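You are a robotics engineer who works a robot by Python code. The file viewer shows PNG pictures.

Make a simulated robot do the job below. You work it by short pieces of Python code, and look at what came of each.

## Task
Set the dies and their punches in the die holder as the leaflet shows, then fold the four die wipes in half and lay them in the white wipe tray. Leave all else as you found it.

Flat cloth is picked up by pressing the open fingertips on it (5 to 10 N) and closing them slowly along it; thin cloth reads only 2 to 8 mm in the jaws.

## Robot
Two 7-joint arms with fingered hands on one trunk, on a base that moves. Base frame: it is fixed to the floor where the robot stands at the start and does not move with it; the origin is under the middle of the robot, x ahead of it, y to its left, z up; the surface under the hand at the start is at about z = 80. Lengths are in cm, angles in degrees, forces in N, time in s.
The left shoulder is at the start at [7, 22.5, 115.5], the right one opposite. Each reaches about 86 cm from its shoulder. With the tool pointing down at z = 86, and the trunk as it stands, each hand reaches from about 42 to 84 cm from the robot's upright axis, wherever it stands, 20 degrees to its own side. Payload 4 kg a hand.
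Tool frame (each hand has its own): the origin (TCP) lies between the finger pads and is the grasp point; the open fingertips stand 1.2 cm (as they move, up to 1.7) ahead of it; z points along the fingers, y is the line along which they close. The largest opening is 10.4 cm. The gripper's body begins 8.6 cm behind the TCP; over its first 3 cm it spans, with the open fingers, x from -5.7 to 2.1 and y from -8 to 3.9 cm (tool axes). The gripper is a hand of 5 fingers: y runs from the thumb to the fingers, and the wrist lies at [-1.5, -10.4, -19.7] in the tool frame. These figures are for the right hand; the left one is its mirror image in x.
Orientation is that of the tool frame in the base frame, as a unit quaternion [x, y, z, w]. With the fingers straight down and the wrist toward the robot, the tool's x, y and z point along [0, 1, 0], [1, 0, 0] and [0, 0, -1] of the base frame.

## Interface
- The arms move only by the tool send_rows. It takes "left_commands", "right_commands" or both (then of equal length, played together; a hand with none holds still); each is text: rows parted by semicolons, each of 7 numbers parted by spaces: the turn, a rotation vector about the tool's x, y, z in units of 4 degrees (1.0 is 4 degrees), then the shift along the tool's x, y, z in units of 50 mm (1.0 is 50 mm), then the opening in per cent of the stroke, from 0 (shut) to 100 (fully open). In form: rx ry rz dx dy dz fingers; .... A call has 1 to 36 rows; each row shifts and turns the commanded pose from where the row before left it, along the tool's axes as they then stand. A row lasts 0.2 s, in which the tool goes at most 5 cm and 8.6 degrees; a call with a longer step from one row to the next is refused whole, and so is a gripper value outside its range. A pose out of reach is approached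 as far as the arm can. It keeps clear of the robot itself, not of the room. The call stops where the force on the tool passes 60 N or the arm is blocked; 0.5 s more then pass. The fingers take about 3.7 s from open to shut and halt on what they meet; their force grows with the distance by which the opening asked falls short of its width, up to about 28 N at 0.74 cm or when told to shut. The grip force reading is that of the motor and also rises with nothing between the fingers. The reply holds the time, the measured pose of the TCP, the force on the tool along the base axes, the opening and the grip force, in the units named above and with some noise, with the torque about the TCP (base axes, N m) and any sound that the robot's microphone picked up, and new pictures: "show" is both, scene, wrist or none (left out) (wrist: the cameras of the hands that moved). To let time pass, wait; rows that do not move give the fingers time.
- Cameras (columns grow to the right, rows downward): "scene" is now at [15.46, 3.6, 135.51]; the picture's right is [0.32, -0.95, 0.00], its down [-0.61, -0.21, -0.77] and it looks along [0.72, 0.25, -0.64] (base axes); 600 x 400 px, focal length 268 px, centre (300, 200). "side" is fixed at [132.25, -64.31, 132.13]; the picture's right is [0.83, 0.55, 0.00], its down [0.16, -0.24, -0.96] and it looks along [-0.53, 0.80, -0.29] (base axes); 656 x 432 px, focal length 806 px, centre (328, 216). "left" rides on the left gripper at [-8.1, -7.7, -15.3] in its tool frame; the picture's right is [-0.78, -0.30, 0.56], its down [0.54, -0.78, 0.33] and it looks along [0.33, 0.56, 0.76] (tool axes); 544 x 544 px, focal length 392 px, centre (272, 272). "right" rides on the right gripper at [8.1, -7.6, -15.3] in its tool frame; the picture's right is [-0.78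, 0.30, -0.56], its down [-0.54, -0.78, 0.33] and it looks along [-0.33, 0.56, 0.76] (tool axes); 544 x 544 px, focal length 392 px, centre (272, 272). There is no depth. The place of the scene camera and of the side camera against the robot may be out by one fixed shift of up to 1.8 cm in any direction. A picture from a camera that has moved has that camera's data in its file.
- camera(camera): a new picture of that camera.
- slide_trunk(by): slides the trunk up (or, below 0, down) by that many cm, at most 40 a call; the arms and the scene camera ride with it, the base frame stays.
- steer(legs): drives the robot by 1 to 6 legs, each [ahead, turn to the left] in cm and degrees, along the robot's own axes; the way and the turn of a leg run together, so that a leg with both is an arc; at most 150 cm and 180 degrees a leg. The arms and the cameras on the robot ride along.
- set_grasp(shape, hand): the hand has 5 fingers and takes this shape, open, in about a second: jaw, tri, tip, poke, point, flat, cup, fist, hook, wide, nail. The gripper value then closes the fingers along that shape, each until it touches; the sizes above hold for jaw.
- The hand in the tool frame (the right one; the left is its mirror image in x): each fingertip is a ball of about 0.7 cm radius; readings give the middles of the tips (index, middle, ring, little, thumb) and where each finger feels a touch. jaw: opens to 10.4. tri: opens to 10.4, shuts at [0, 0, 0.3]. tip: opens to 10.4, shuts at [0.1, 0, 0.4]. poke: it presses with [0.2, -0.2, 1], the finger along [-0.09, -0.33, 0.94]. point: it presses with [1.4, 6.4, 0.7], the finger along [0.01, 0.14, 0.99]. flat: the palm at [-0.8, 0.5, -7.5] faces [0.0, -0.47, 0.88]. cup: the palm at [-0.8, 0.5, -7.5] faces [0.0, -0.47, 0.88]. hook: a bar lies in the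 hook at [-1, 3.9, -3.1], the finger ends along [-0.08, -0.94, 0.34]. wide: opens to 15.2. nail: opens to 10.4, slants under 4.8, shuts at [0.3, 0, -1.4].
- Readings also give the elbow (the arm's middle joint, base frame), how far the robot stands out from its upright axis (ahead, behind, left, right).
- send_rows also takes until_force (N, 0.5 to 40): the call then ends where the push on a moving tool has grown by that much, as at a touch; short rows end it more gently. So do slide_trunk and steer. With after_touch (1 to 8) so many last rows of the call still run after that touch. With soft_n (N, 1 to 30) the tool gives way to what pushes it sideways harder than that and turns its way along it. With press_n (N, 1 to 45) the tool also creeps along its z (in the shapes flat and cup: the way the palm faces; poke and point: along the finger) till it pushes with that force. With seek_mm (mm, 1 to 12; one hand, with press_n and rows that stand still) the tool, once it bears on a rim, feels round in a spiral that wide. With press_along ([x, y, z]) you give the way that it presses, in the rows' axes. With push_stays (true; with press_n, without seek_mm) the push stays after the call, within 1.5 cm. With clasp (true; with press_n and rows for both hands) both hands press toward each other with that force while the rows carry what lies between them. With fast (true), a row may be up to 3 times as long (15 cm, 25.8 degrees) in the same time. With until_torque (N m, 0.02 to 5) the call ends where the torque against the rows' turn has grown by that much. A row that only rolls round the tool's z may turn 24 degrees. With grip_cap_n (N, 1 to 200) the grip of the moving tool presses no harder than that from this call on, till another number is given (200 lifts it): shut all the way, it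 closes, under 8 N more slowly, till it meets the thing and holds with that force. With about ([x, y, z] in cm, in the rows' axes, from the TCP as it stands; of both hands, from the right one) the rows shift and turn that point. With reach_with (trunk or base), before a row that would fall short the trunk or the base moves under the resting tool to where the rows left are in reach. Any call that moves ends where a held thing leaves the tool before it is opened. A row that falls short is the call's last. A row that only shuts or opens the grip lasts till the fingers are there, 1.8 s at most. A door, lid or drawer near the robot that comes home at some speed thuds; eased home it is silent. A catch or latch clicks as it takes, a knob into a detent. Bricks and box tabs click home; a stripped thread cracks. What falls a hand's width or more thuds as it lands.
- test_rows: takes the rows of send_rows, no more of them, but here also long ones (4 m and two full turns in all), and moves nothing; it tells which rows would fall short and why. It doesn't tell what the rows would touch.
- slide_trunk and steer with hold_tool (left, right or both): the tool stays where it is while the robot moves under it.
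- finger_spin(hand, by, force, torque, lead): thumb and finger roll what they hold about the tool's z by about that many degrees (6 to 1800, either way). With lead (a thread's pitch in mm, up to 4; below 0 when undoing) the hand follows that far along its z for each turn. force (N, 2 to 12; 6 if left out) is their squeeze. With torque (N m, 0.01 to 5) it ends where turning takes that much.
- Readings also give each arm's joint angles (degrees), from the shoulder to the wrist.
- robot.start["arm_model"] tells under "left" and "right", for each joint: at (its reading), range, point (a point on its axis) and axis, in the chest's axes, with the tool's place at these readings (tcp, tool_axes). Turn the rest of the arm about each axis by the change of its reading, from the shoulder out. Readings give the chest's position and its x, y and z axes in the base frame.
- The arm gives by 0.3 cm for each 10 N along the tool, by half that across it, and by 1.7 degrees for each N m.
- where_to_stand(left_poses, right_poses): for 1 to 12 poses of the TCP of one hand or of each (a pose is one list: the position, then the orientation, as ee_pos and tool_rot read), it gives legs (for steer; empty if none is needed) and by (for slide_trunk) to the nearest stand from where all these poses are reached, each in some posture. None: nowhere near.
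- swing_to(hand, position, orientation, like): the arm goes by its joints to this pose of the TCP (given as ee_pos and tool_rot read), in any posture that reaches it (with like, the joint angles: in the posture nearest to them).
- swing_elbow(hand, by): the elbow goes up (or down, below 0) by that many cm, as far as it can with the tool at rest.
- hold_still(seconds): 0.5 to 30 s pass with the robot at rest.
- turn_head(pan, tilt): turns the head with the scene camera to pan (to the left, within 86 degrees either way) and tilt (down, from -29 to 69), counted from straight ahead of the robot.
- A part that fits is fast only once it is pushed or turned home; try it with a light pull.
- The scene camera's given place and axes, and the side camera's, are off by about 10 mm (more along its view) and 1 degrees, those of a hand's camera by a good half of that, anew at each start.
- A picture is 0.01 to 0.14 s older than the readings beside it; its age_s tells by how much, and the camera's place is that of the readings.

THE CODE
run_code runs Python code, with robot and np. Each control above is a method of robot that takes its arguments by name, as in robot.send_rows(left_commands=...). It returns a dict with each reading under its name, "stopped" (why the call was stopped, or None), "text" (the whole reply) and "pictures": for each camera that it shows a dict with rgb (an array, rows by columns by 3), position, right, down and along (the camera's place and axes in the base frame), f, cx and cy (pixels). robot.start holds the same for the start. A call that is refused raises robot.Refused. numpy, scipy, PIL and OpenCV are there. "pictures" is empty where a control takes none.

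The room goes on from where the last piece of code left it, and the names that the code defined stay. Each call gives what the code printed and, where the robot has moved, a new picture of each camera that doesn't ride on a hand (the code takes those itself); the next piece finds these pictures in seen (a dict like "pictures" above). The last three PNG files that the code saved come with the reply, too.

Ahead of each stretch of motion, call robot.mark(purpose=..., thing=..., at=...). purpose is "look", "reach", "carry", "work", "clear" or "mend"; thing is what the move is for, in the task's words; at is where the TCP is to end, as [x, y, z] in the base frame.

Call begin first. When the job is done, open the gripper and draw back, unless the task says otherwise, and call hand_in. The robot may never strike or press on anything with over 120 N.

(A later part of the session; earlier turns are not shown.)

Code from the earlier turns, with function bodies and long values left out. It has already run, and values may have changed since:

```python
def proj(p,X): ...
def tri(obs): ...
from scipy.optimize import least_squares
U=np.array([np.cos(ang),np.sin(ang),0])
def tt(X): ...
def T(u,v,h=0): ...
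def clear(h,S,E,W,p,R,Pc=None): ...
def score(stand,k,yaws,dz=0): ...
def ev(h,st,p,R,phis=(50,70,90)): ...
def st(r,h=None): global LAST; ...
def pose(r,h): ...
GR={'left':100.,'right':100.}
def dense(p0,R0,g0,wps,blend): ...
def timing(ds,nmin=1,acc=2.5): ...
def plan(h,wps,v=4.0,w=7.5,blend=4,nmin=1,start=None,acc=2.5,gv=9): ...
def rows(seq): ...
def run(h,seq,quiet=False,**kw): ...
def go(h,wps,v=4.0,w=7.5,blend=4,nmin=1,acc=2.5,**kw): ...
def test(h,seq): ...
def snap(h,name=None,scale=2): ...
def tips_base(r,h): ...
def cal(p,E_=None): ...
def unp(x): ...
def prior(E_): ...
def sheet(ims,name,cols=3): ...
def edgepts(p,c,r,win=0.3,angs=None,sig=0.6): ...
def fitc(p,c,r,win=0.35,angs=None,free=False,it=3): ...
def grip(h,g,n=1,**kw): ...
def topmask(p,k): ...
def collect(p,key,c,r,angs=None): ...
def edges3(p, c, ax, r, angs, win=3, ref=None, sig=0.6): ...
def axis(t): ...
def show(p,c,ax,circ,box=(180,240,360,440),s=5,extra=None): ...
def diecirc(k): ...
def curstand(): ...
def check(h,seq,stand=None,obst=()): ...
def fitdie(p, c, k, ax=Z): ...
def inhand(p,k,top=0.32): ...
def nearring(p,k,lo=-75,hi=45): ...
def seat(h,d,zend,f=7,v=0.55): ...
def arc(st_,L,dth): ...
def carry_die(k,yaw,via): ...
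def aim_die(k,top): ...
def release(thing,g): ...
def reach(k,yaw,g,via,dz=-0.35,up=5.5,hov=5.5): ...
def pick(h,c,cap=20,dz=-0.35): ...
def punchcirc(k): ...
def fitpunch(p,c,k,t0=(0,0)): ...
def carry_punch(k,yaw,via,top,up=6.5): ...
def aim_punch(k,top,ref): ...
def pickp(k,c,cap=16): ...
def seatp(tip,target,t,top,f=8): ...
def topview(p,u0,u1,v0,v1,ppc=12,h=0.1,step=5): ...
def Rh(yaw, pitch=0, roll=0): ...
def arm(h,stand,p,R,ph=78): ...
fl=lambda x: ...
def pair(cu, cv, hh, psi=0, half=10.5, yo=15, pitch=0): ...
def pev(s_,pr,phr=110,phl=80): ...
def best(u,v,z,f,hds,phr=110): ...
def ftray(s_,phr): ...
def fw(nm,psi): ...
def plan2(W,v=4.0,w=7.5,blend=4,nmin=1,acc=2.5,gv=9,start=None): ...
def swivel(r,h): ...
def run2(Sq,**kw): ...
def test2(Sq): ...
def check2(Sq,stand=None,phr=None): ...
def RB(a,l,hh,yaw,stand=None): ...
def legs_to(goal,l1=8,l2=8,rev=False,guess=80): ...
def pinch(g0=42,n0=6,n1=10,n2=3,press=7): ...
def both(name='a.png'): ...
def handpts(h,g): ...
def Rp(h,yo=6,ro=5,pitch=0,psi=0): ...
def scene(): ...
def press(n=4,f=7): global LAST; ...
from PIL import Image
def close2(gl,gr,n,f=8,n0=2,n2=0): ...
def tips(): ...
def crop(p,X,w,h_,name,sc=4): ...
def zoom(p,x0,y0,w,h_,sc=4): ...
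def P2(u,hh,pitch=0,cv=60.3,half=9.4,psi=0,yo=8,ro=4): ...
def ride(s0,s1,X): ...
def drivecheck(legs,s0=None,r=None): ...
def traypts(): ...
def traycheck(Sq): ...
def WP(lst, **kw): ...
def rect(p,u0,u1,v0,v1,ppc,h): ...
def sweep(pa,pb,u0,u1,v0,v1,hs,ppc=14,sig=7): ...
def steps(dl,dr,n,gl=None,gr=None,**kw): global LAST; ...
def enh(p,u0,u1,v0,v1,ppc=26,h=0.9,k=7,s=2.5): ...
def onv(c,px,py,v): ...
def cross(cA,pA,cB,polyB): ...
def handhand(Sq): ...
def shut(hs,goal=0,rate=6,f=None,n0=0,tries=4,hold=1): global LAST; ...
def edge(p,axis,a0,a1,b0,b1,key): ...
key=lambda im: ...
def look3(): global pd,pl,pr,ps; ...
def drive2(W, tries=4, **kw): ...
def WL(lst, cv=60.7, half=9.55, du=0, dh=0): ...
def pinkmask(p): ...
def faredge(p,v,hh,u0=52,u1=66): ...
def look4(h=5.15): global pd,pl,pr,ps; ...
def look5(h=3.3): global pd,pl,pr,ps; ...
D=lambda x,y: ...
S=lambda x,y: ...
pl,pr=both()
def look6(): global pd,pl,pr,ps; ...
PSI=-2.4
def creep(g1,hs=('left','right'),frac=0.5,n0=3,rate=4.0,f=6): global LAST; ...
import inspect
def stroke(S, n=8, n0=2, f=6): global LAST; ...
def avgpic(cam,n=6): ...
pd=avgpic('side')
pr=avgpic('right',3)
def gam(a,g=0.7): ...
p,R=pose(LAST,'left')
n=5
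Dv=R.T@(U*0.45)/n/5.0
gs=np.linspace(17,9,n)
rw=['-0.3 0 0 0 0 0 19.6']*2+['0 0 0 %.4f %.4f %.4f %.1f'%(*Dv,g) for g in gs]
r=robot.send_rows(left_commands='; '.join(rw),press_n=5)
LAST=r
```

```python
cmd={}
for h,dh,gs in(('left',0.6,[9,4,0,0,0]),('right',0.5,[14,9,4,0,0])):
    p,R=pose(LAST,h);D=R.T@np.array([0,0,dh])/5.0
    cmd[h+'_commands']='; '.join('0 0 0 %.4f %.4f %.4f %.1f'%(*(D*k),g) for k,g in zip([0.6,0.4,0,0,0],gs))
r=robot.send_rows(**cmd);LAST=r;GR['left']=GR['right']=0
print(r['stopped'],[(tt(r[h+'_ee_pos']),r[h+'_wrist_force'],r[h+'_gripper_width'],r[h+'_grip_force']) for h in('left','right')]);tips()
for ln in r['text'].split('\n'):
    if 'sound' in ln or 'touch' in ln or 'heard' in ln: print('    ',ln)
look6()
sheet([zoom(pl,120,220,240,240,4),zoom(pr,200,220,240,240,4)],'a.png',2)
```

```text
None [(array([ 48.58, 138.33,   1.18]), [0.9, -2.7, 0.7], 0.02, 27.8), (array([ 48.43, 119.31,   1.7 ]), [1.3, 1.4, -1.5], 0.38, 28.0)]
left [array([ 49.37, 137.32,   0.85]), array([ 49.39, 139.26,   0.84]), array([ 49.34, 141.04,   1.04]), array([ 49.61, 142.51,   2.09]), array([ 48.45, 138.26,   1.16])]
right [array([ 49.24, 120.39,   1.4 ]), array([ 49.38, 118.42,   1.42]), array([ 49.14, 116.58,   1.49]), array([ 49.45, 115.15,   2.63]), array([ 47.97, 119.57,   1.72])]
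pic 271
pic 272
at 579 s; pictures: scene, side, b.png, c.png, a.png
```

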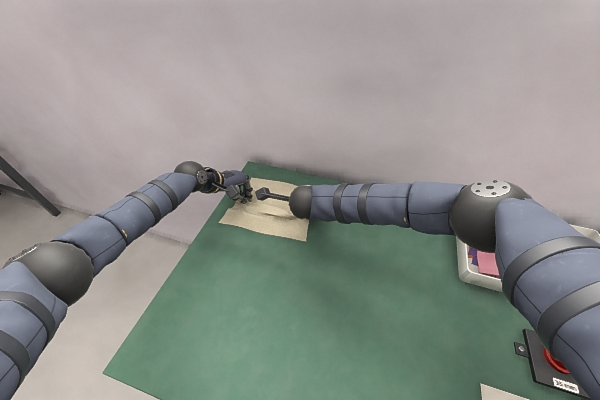

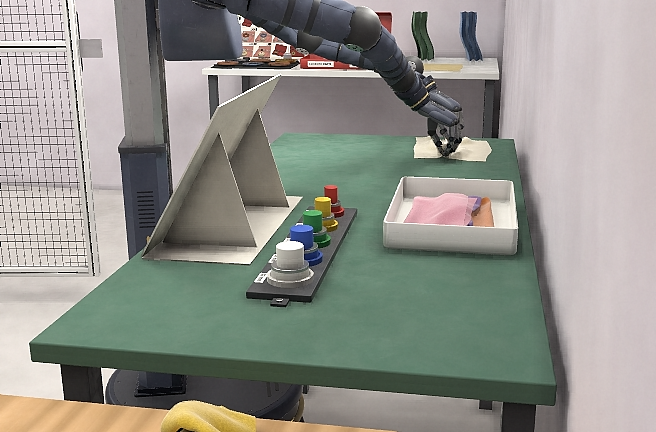

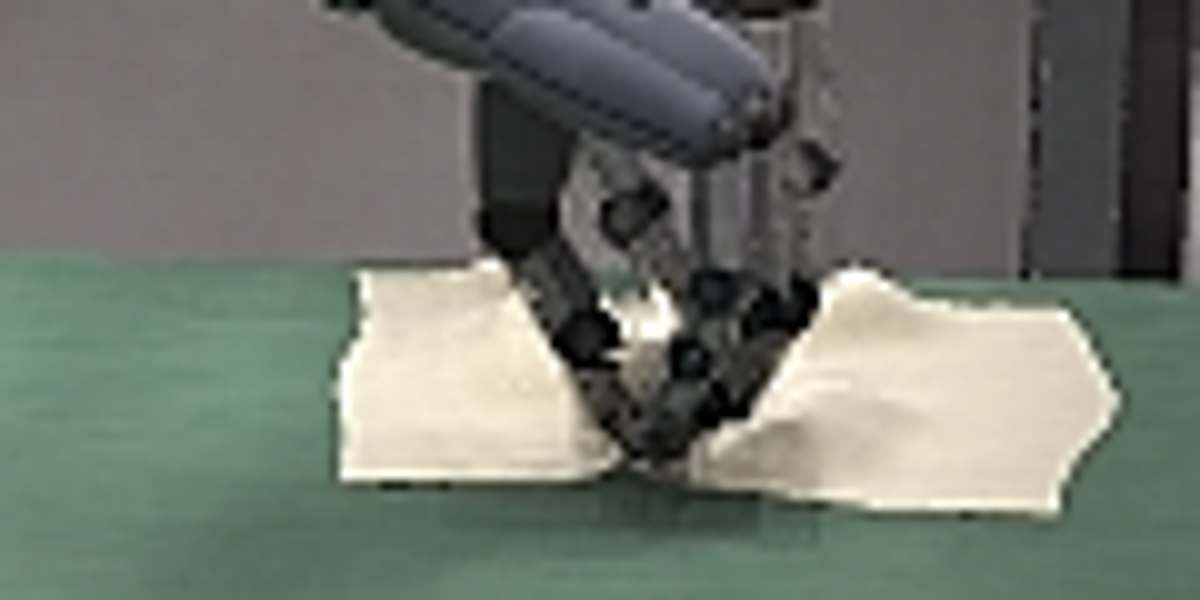

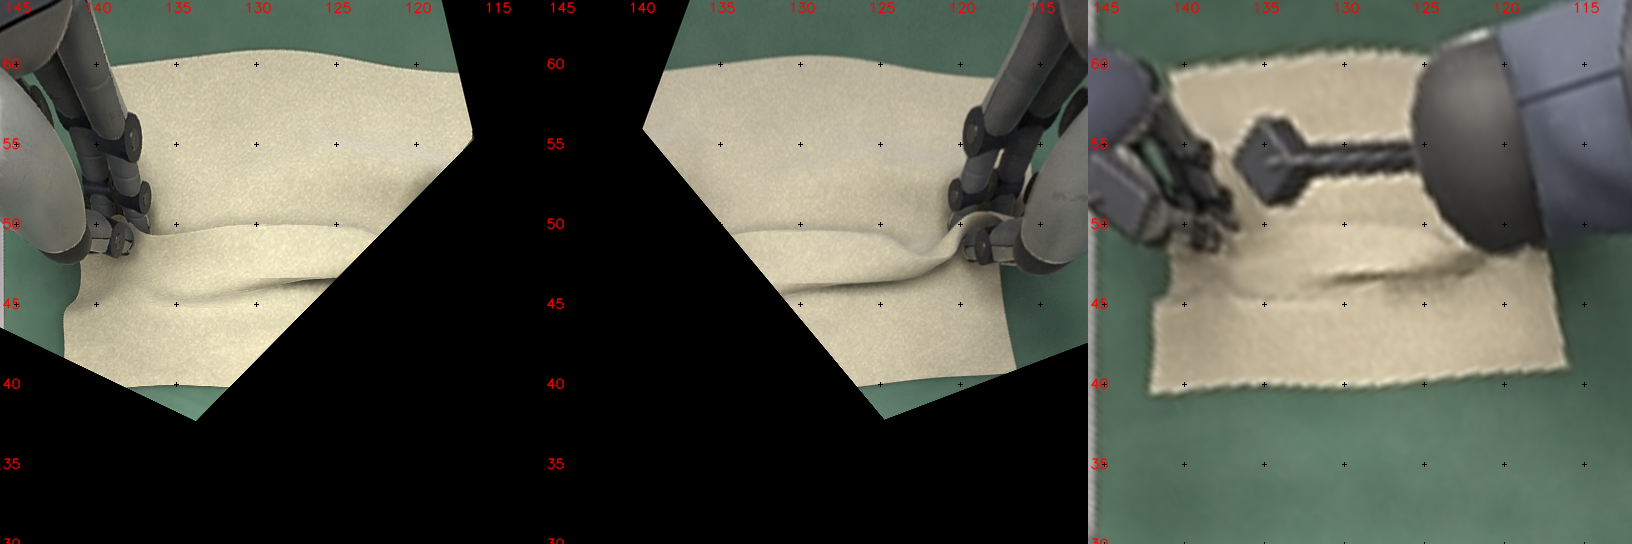

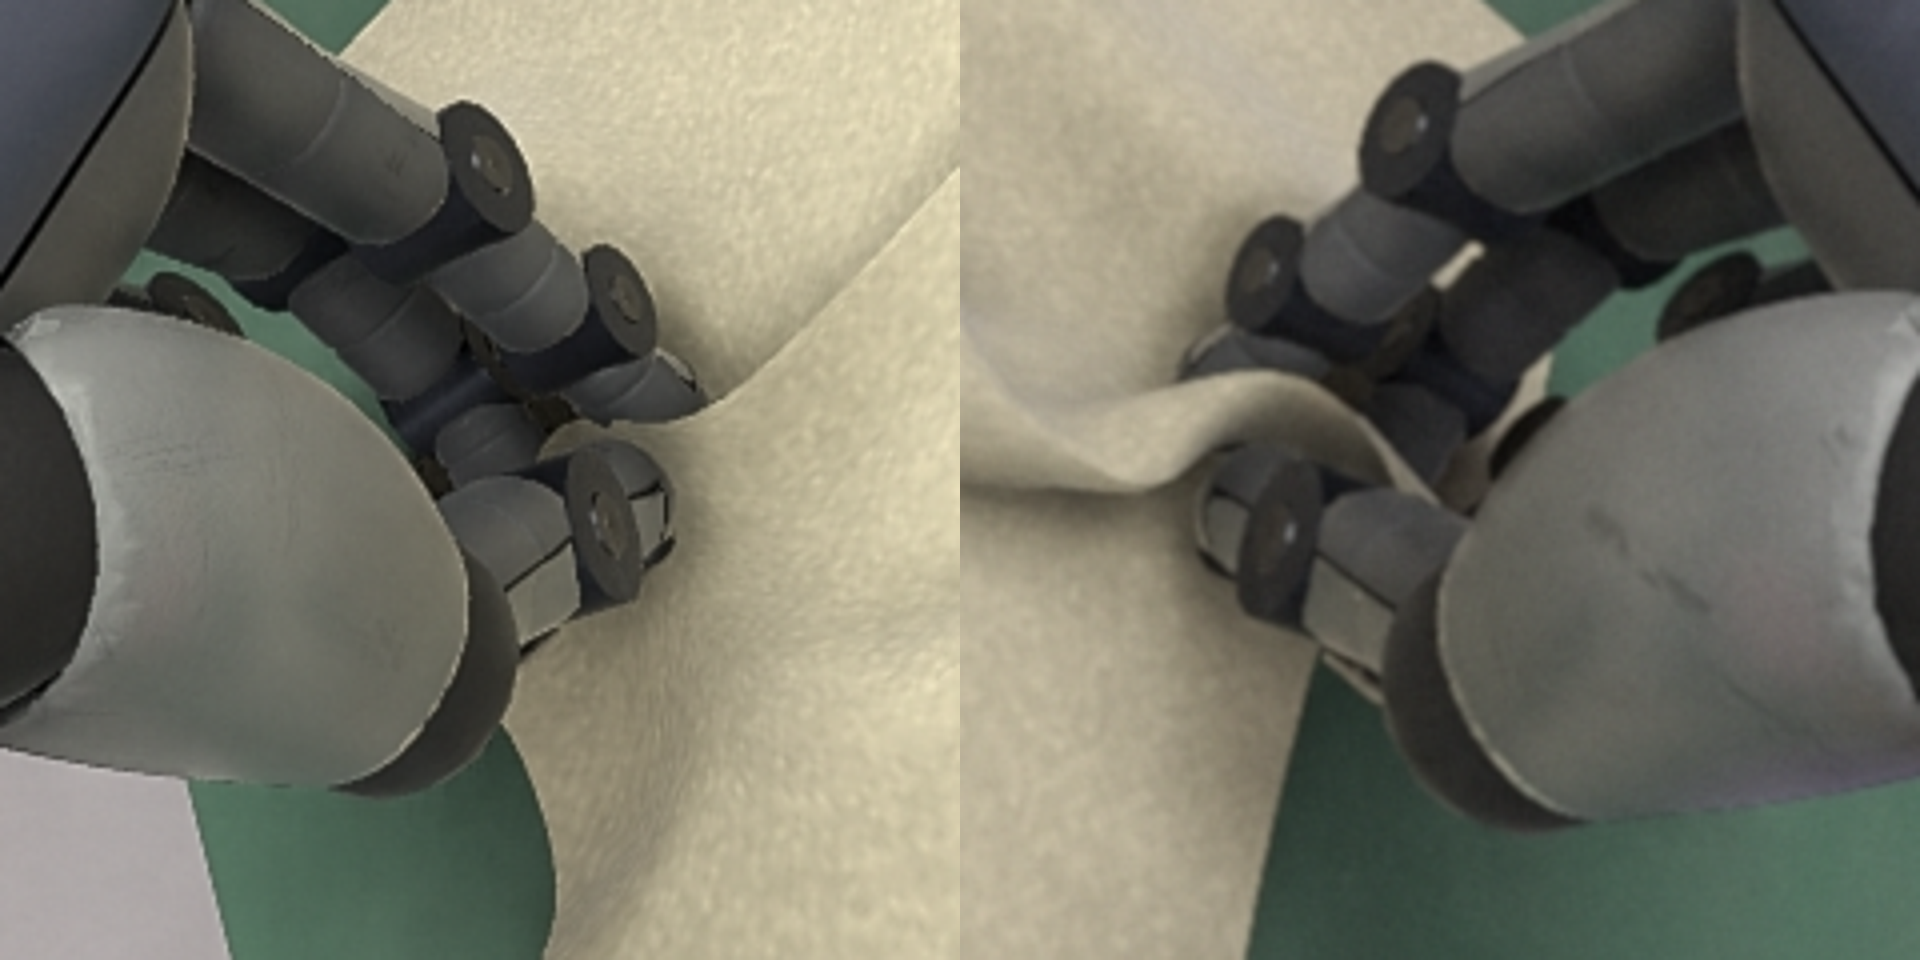

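```python
robot.mark(purpose='carry',thing='cream die wipe',at=[float(x) for x in T(52,70,16)])
W={'left':[(T(48.58,138.3,23),Rp('left',8,4,3,PSI),0)],'right':[(T(48.43,119.3,23.3),Rp('right',8,4,3,PSI),0)]}
Sq=plan2(W,v=2.2,acc=4)
check2(Sq);test2(Sq)
print([round(tt(x[0])[2],1) for x in Sq['left']])
```

```text
left phi 69 reach max 60.0 margin 46 arm clear 54.7 hand clear (58.0, 5)
right phi 99 reach max 56.3 margin 29 arm clear 11.0 hand clear (39.8, 4)
hand-hand 1.1 rows 14
every row is in reach
[np.float64(1.2), np.float64(1.5), np.float64(2.3), np.float64(3.6), np.float64(5.5), np.float64(7.7), np.float64(9.9), np.float64(12.1), np.float64(14.3), np.float64(16.5), np.float64(18.6), np.float64(20.5), np.float64(21.9), np.float64(22.7), np.float64(23.0)]
at 579 s; pictures: scene, side
```

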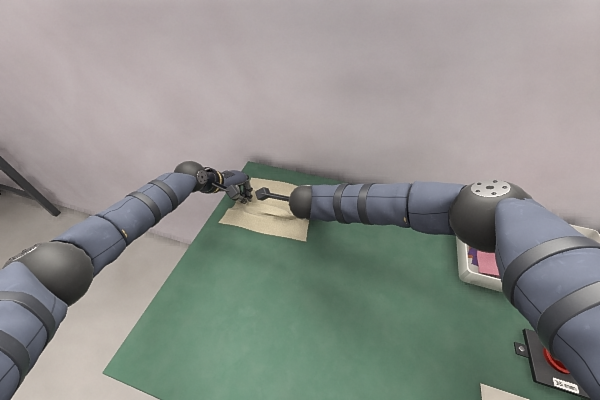

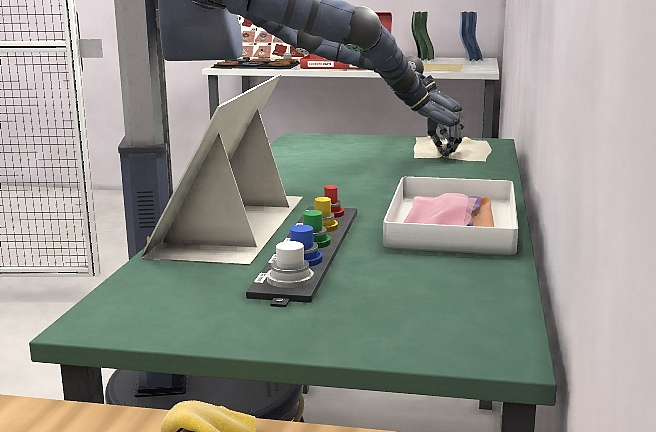

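```python
W={'left':[(T(48.58,138.35,8),Rp('left',8,4,4,PSI),0)],'right':[(T(48.43,119.25,8.4),Rp('right',8,4,2.5,PSI),0)]}
Sq=plan2(W,v=1.5,acc=3)
r=run2(Sq)
look6()
sheet([zoom(pd,380,85,120,85,8)],'b.png',1)
```

```text
t 580.9 stop None base [-4.89, 82.99, 40.6] chest [-4.62, 82.72, 130.12]
  left [37.53, 142.07, 93.1] T [ 48.62 138.35   8.01] [0.628, 0.777, 0.011, 0.047] F [3.1, -3.5, -0.8] w 0.02 g 28.0 
    q [59.7, 30.0, -65.2, 59.9, 70.0, -43.0, -4.8] elbT [  6.69 145.39  30.91]
  right [44.7, 124.39, 93.5] T [ 48.47 119.28   8.41] [0.512, 0.858, 0.038, -0.014] F [0.9, 0.3, -2.6] w 0.11 g 27.8 
    q [79.4, 9.8, -106.5, 73.3, 41.5, -64.2, 97.1] elbT [32.29 86.81 38.41]
    left rows 8 err [0.04 0.02 0.01] [-0.03  0.15  0.11] swivel,clear (70, 54.7)
    right rows 8 err [0.03 0.04 0.01] [-0.06  0.1   0.13] swivel,clear (99, 12.3)
pic 273
pic 274
at 581 s; pictures: scene, side, a.png, c.png, b.png
```

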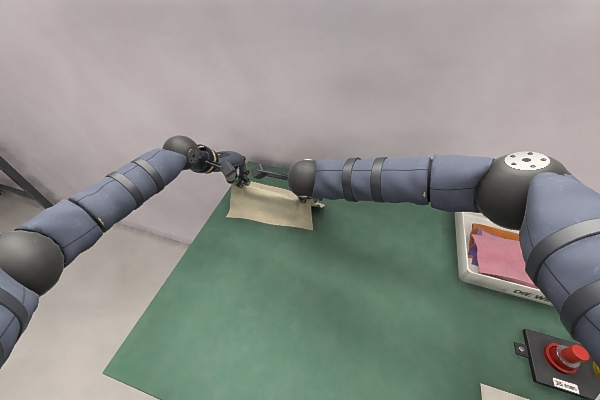

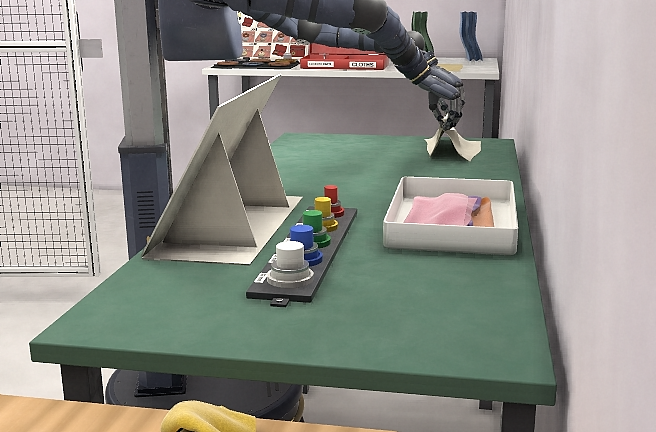

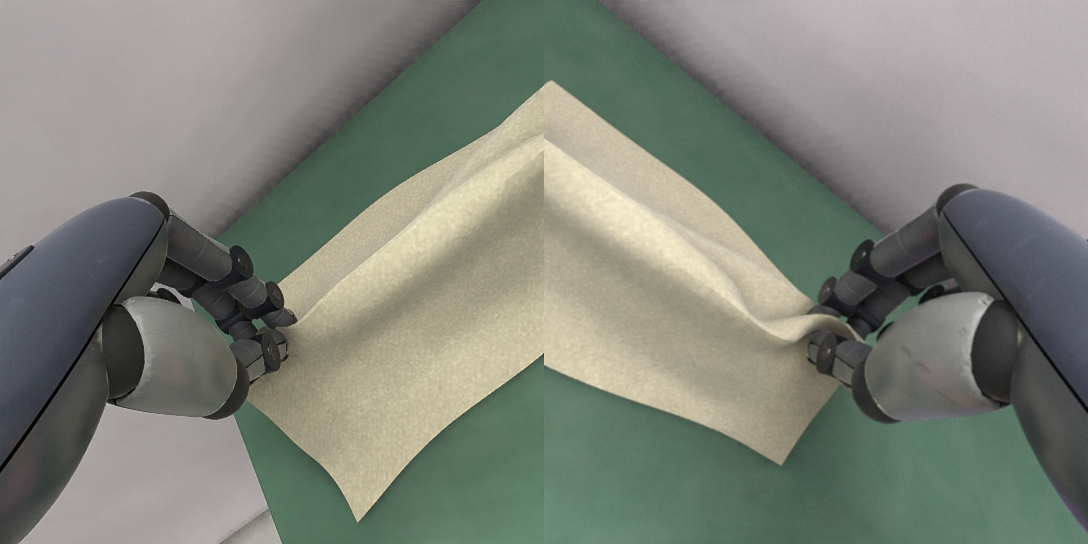

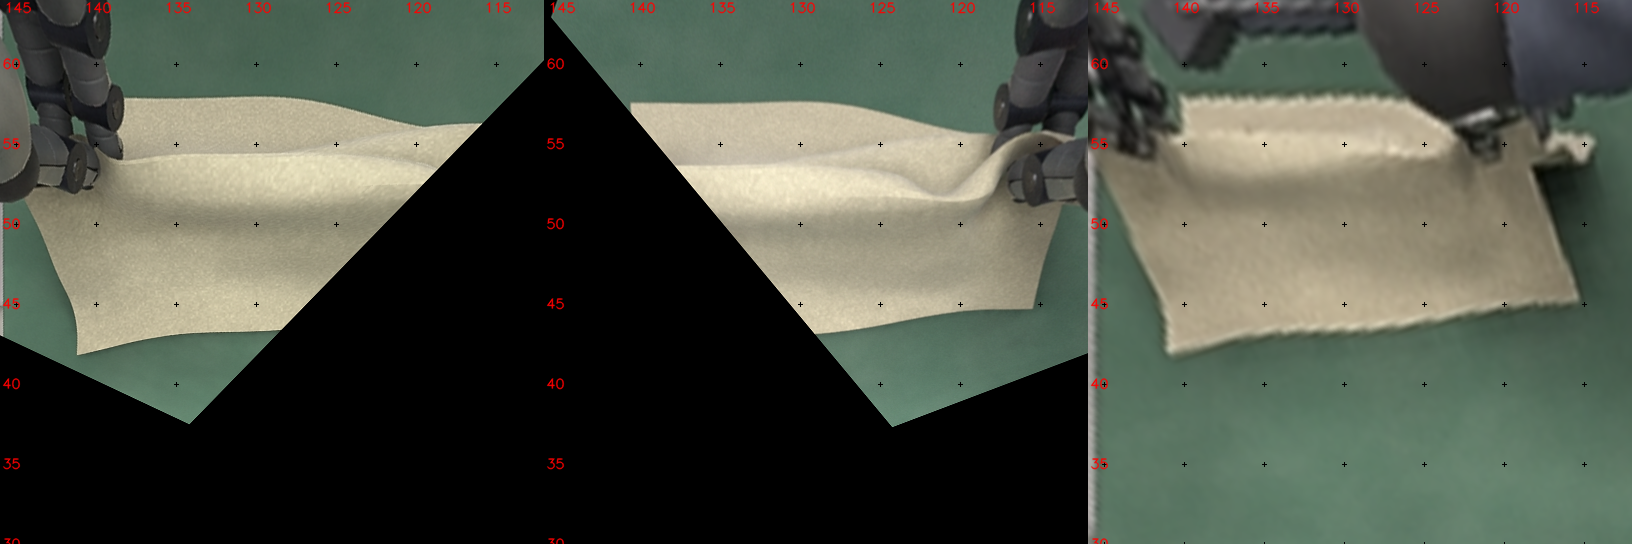

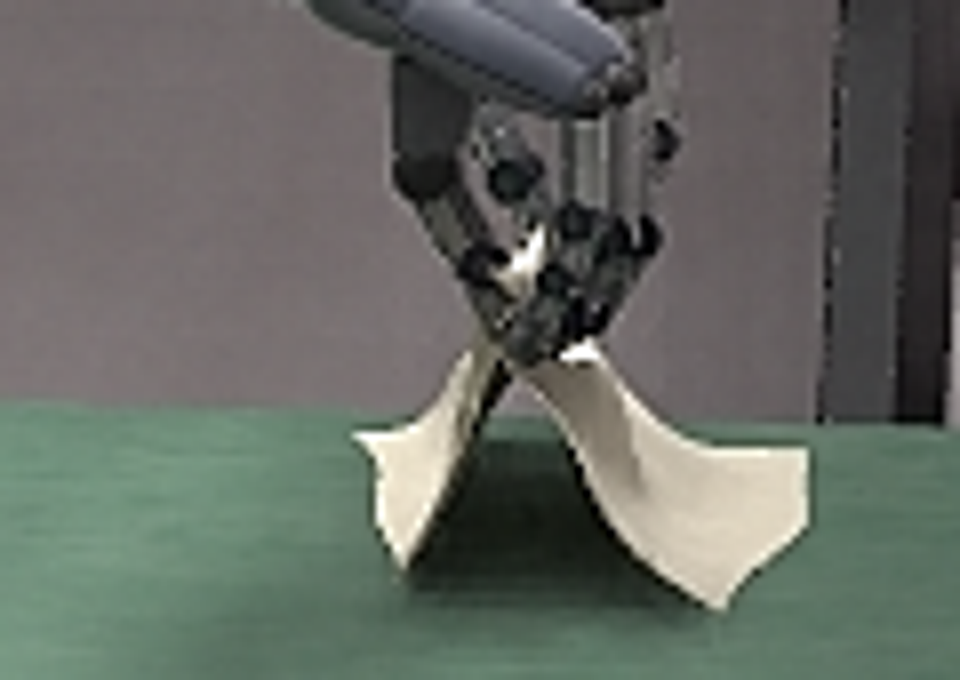

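```python
W={'left':[(T(48.58,138.35,23),Rp('left',8,4,3,PSI),0)],'right':[(T(48.43,119.25,23.3),Rp('right',8,4,3,PSI),0)]}
Sq=plan2(W,v=2.2,acc=3)
r=run2(Sq)
import time
pl,pr=both();ps=scene();pd=robot.camera(camera='side')['pictures']['side'];pd['cam']='side'
sheet([zoom(pd,390,20,110,140,7)],'b.png',1)
sheet([zoom(ps,170,90,200,140,6)],'c.png',1)
```

```text
t 587.0 stop None base [-4.89, 82.99, 40.6] chest [-4.63, 82.72, 130.14]
  left [37.45, 142.1, 108.17] T [ 48.56 138.41  23.08] [0.628, 0.777, 0.002, 0.046] F [0.6, -3.1, -0.4] w 0.02 g 27.7 
    q [72.7, 34.4, -63.9, 69.6, 72.9, -58.9, 2.8] elbT [  7.22 147.99  37.51]
  right [44.63, 124.32, 108.42] T [ 48.38 119.24  23.33] [0.513, 0.857, 0.041, -0.01] F [0.1, 1.5, -3.1] w 0.11 g 27.8 
    q [93.4, 13.5, -99.7, 82.7, 53.4, -75.1, 90.7] elbT [33.23 84.9  46.61]
    left rows 10 err [-0.04  0.05  0.08] [-0.42 -0.05  0.06] swivel,clear (69, 54.7)
    right rows 10 err [-0.04 -0.03  0.03] [-0.16  0.01 -0.05] swivel,clear (99, 15.5)
pic 275
pic 276
at 587 s; pictures: scene, side, a.png, b.png, c.png
```

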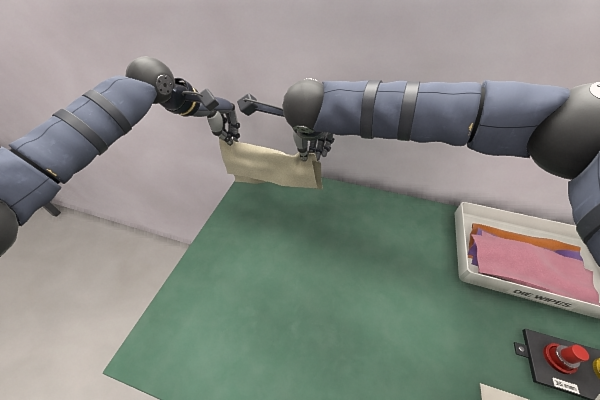

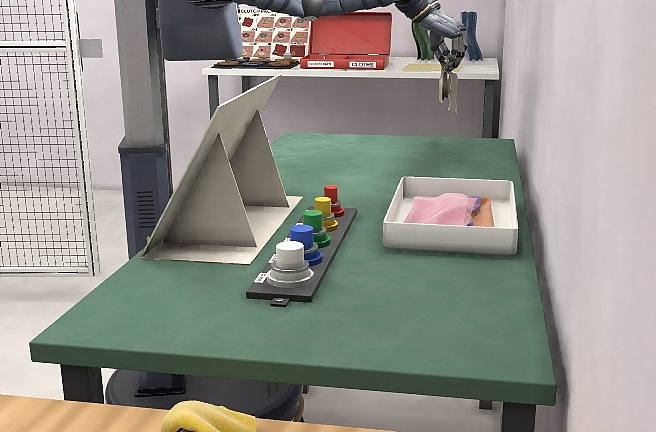

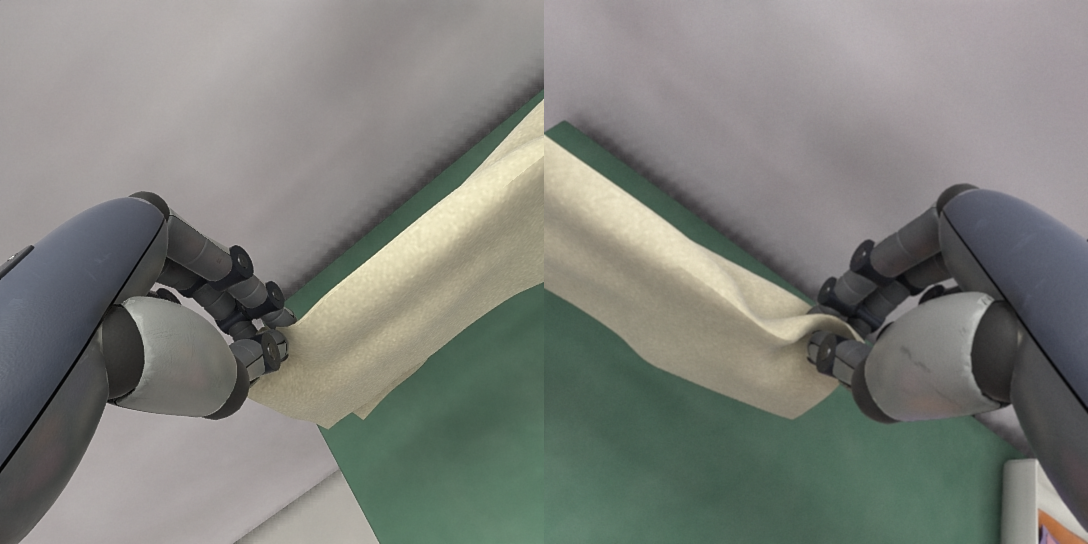

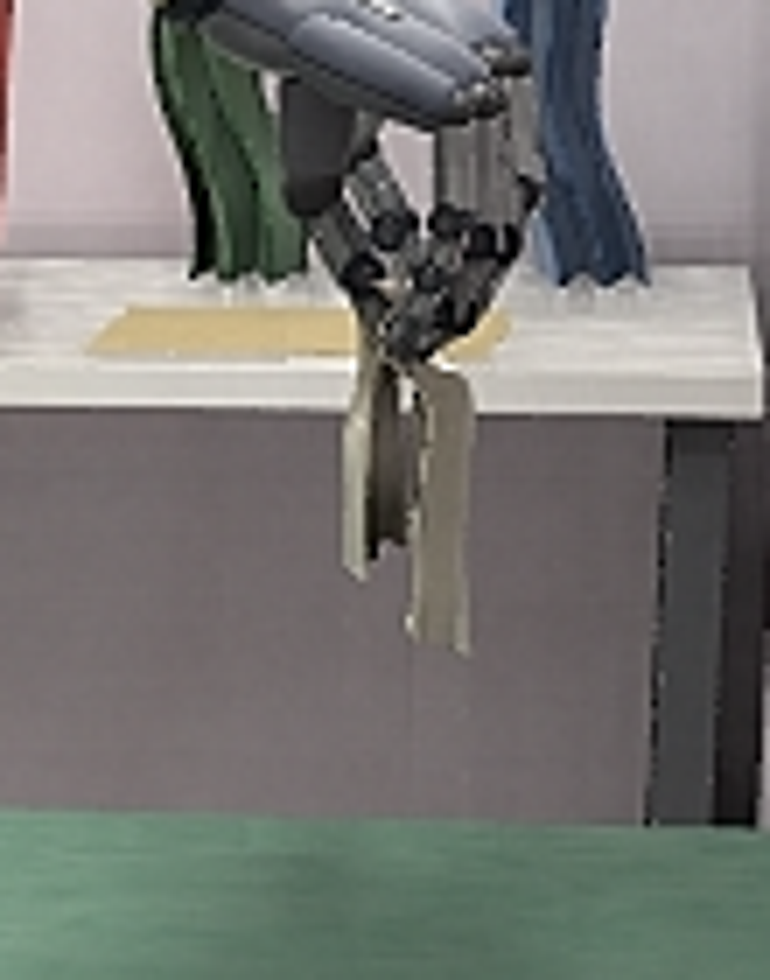

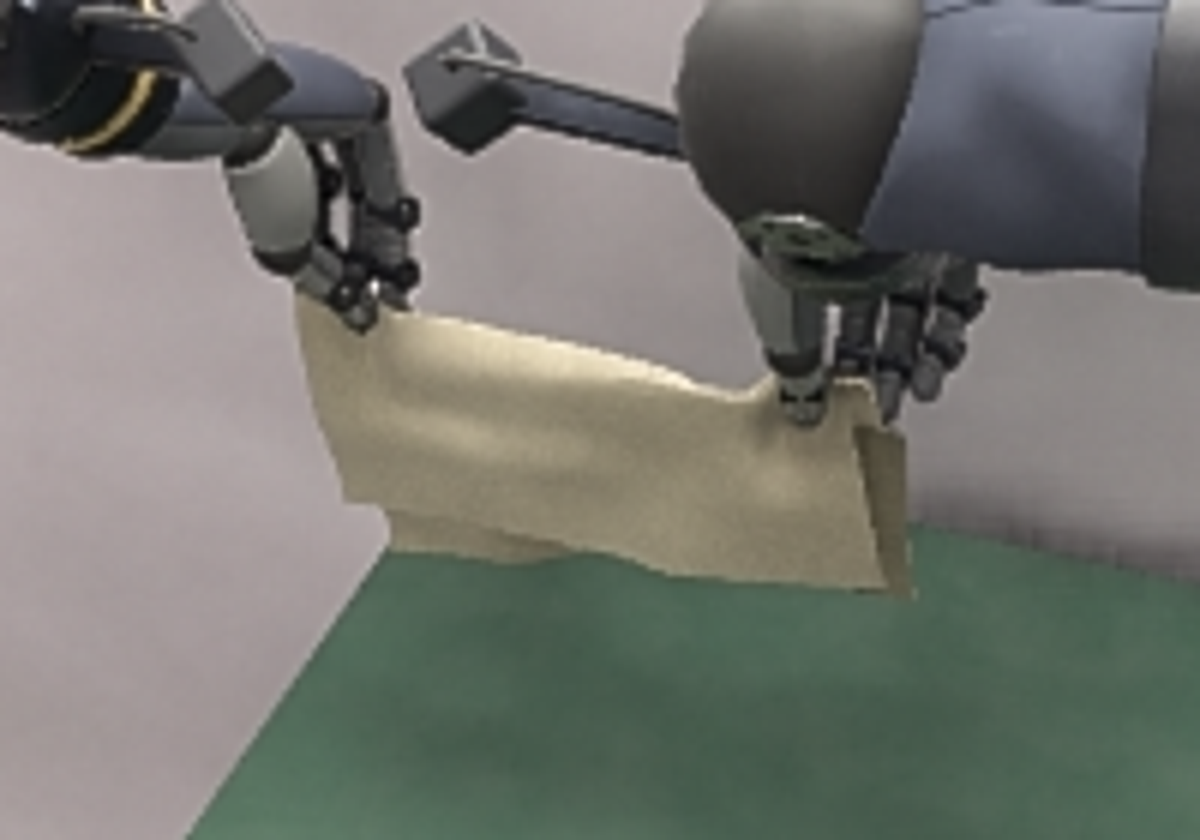

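```python
cl,cr,cs,cd=cal(pl),cal(pr),cal(ps),cal(pd)
for nm,obs in [('L near',[(cl,328,428),(cs,227.5,173)]),('L far',[(cl,365,419),(cs,235.3,181.7)]),('R near',[(cr,251,419),(cs,317.5,188.3),(cd,441.4,102.9)]),('R far',[(cs,322.3,189.8),(cd,456.6,113.6)])]:
    X,e=tri(obs);print(nm,tt(X),e)
print('stand',curstand())
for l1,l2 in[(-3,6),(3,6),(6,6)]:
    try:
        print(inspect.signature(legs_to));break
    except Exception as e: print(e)
def legs_back(goal,l1,l2,guess):
    s0=curstand()
    def f(x):
        s_=arc(arc(arc(s0,l1,x[0]),x[1],0),l2,goal[2]-s0[2]-x[0]);return [s_[0]-goal[0],s_[1]-goal[1]]
    x=least_squares(f,guess).x
    L=[[l1,round(x[0],1)],[round(x[1],1),0],[l2,round(goal[2]-s0[2]-x[0],1)]]
    s_=s0;us=[]
    for a,b in L:
        us+=[arc(s_,a*t,b*t)[0] for t in np.linspace(0.01,1,10)];s_=arc(s_,a,b)
    print('legs',fl(L),'end',np.round(s_,1),'max u',round(max(us),1));return fl(L)
goal=(-13.8,72.2,-4.4)
LA=legs_back(goal,-3,6,[66,-29]);drivecheck(LA)
LB=legs_back(goal,-6,3,[-100,25]);drivecheck(LB)
```

```text
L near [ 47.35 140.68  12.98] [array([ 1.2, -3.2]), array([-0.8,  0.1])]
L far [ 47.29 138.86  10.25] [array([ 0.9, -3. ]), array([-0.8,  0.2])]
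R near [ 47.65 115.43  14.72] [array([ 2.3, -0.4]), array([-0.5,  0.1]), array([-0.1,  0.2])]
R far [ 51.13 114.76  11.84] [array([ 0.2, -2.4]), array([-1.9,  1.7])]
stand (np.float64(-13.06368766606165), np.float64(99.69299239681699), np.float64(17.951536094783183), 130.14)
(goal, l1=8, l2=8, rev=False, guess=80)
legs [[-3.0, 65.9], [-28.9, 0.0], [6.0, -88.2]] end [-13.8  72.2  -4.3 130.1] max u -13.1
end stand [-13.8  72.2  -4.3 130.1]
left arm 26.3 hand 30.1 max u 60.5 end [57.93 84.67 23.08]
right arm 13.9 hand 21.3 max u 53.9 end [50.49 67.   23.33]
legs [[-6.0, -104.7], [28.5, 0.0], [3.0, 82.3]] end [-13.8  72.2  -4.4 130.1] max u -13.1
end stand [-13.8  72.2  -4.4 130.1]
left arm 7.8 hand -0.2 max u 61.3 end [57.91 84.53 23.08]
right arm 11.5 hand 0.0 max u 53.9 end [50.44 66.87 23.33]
at 587 s; pictures: none, as the robot has not moved
```

```python
robot.mark(purpose='carry',thing='cream die wipe',at=[float(x) for x in T(52,51.5,18)])
r=robot.steer(legs=LA);st(r);print(r['text'].split('time_s')[0][:300]);print(curstand())
for h in('left','right'): print(h,swivel(LAST,h))
```

```text
t 596.1 stop None base [4.65, 57.39, 17.8] chest [4.75, 57.33, 130.14]
  left [66.29, 96.16, 108.13] T [57.59 84.93 23.04] [0.766, 0.641, -0.006, 0.046] F [0.6, -3.4, 0.3] w 0.02 g 27.8 
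    q [72.5, 34.3, -63.7, 69.6, 72.7, -59.0, 2.9] elbT [ 23.07 109.47  37.41]
  right [66.12, 77.1, 108.44] T [50.13 67.39 23.35] [0.669, 0.742, 0.042, -0.001] F [1.4, -0.1, -2.6] w 0.04 g 28.2 
    q [93.2, 13.5, -99.4, 82.7, 53.3, -75.3, 90.6] elbT [23.17 41.33 46.51]

(np.float64(-14.13045469020918), np.float64(72.64676330446123), np.float64(-4.402438875040303), 130.14)
left (69, 26.7)
right (98, 14.4)
at 596 s; pictures: scene, side
```

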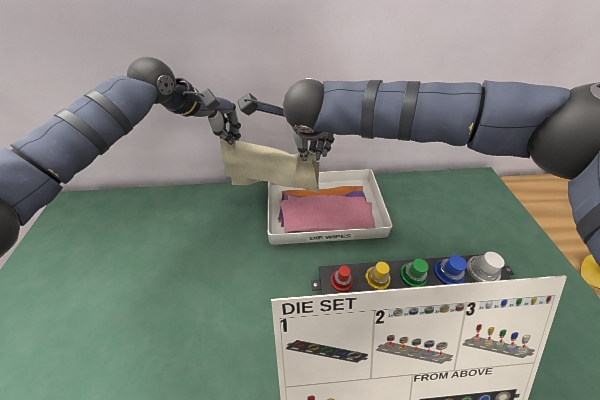

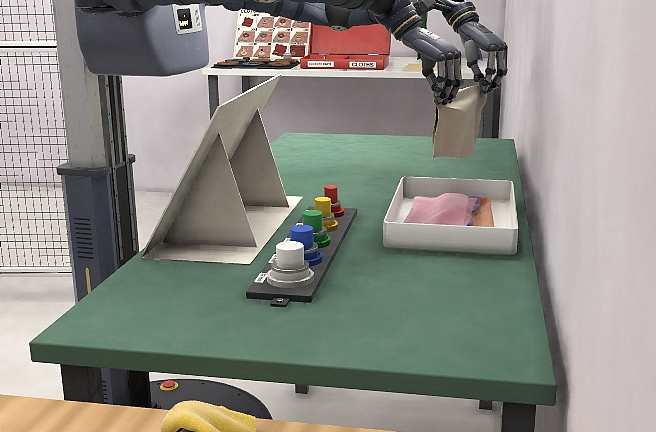

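```python
W=WL([(46.5,19.5,3,0,0,-1.4),(46.5,14.5,3,0,-1,-1.4),(53,10.7,6,0,-1,-1),(57.8,4.6,10,0,-1.5,0),(61,6,10,28,-1,0)],cv=61.4)
Sq=plan2(W)
for ph in(95,98,102,106,110): check2({'right':Sq['right']},phr=ph)
check2(Sq);traycheck(Sq);test2(Sq)
pd=robot.camera(camera='side')['pictures']['side'];pd['cam']='side'
z=zoom(pd,375,160,150,100,8);cd=cal(pd)
im=Image.fromarray(z);from PIL import ImageDraw;d=ImageDraw.Draw(im)
for v,c in((49,'blue'),(61,'green')):
  for u in range(44,63,2):
    for hh in(0,2,4):
        x,y=(proj(cd,T(u,v,hh))-[375,160]+0.5)*8;d.ellipse([x-2,y-2,x+2,y+2],fill=c)
        if hh==4 and v==61: d.text((x-5,y-14),str(u),fill=c)
im.save('b.png')
```

```text
right phi 95 reach max 59.6 margin 37 arm clear 2.9 hand clear (14.4, 7)
right phi 98 reach max 59.6 margin 37 arm clear 3.7 hand clear (14.4, 7)
right phi 102 reach max 59.6 margin 36 arm clear 4.7 hand clear (14.4, 7)
right phi 106 reach max 59.6 margin 34 arm clear 5.6 hand clear (14.4, 7)
right phi 110 reach max 59.6 margin 29 arm clear 6.5 hand clear (14.4, 7)
left phi 69 reach max 60.5 margin 30 arm clear 14.9 hand clear (15.7, 7)
right phi 98 reach max 59.6 margin 37 arm clear 3.7 hand clear (14.4, 7)
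hand-hand 0.8 rows 15
left tray clear (0.1, 15)
right tray clear (0.8, 15)
every row is in reach
at 600 s; pictures: scene, side, b.png
```

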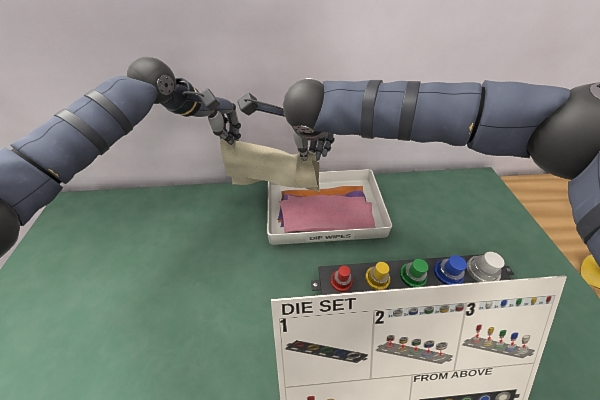

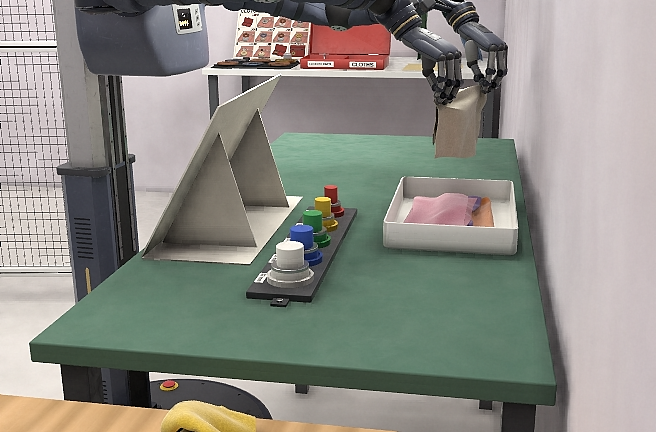

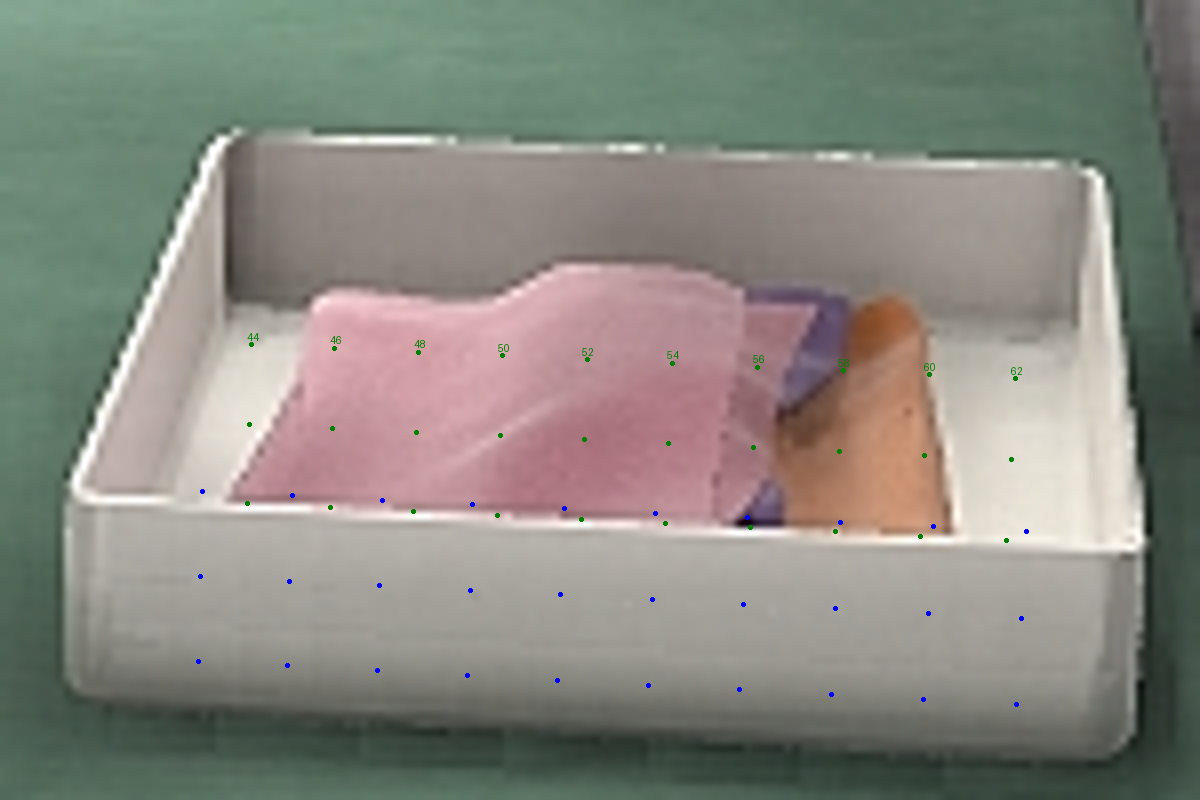

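```python
W=WL([(47.0,19.5,3,0,-0.8,-1.4)],cv=61.3,half=9.6)
Sq=plan2(W,v=2.6,w=4,acc=3.5)
check2(Sq)
r=run2(Sq)
def look7(h=3.0):
    global pl,pr,ps,pd
    pl,pr=both();ps=scene();pd=robot.camera(camera='side')['pictures']['side'];pd['cam']='side'
    sheet([zoom(pd,375,95,150,160,7)],'b.png',1)
    sheet([zoom(ps,250,130,160,125,7)],'c.png',1)
look7()
```

```text
left phi 69 reach max 54.8 margin 36 arm clear 16.7 hand clear (17.5, 11)
right phi 98 reach max 50.7 margin 37 arm clear 10.8 hand clear (16.1, 11)
hand-hand 0.9 rows 11
t 606.1 stop None base [4.65, 57.39, 17.8] chest [4.82, 57.27, 130.06]
  left [61.94, 79.02, 104.54] T [47.01 70.76 19.45] [0.612, 0.79, 0.007, 0.044] F [1.2, -3.2, 0.7] w 0.0 g 27.8 
    q [67.7, 23.4, -72.3, 95.5, 35.1, -78.5, 65.3] elbT [ 24.3  103.55  33.71]
  right [68.49, 61.13, 103.2] T [46.2  51.73 18.11] [0.498, 0.866, 0.044, -0.013] F [-0.3, 2.8, -0.9] w 0.02 g 28.4 
    q [89.9, 45.2, -103.9, 99.0, 54.7, -46.8, 60.0] elbT [14.   25.76 44.51]
    left rows 11 err [ 0.04 -0.09 -0.05] [ 0.09 -0.18  0.05] swivel,clear (69, 16.6)
    right rows 11 err [ 0.   -0.01  0.01] [ 0.28  0.05 -0.44] swivel,clear (100, 11.2)
pic 277
pic 278
at 606 s; pictures: scene, side, a.png, b.png, c.png
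```

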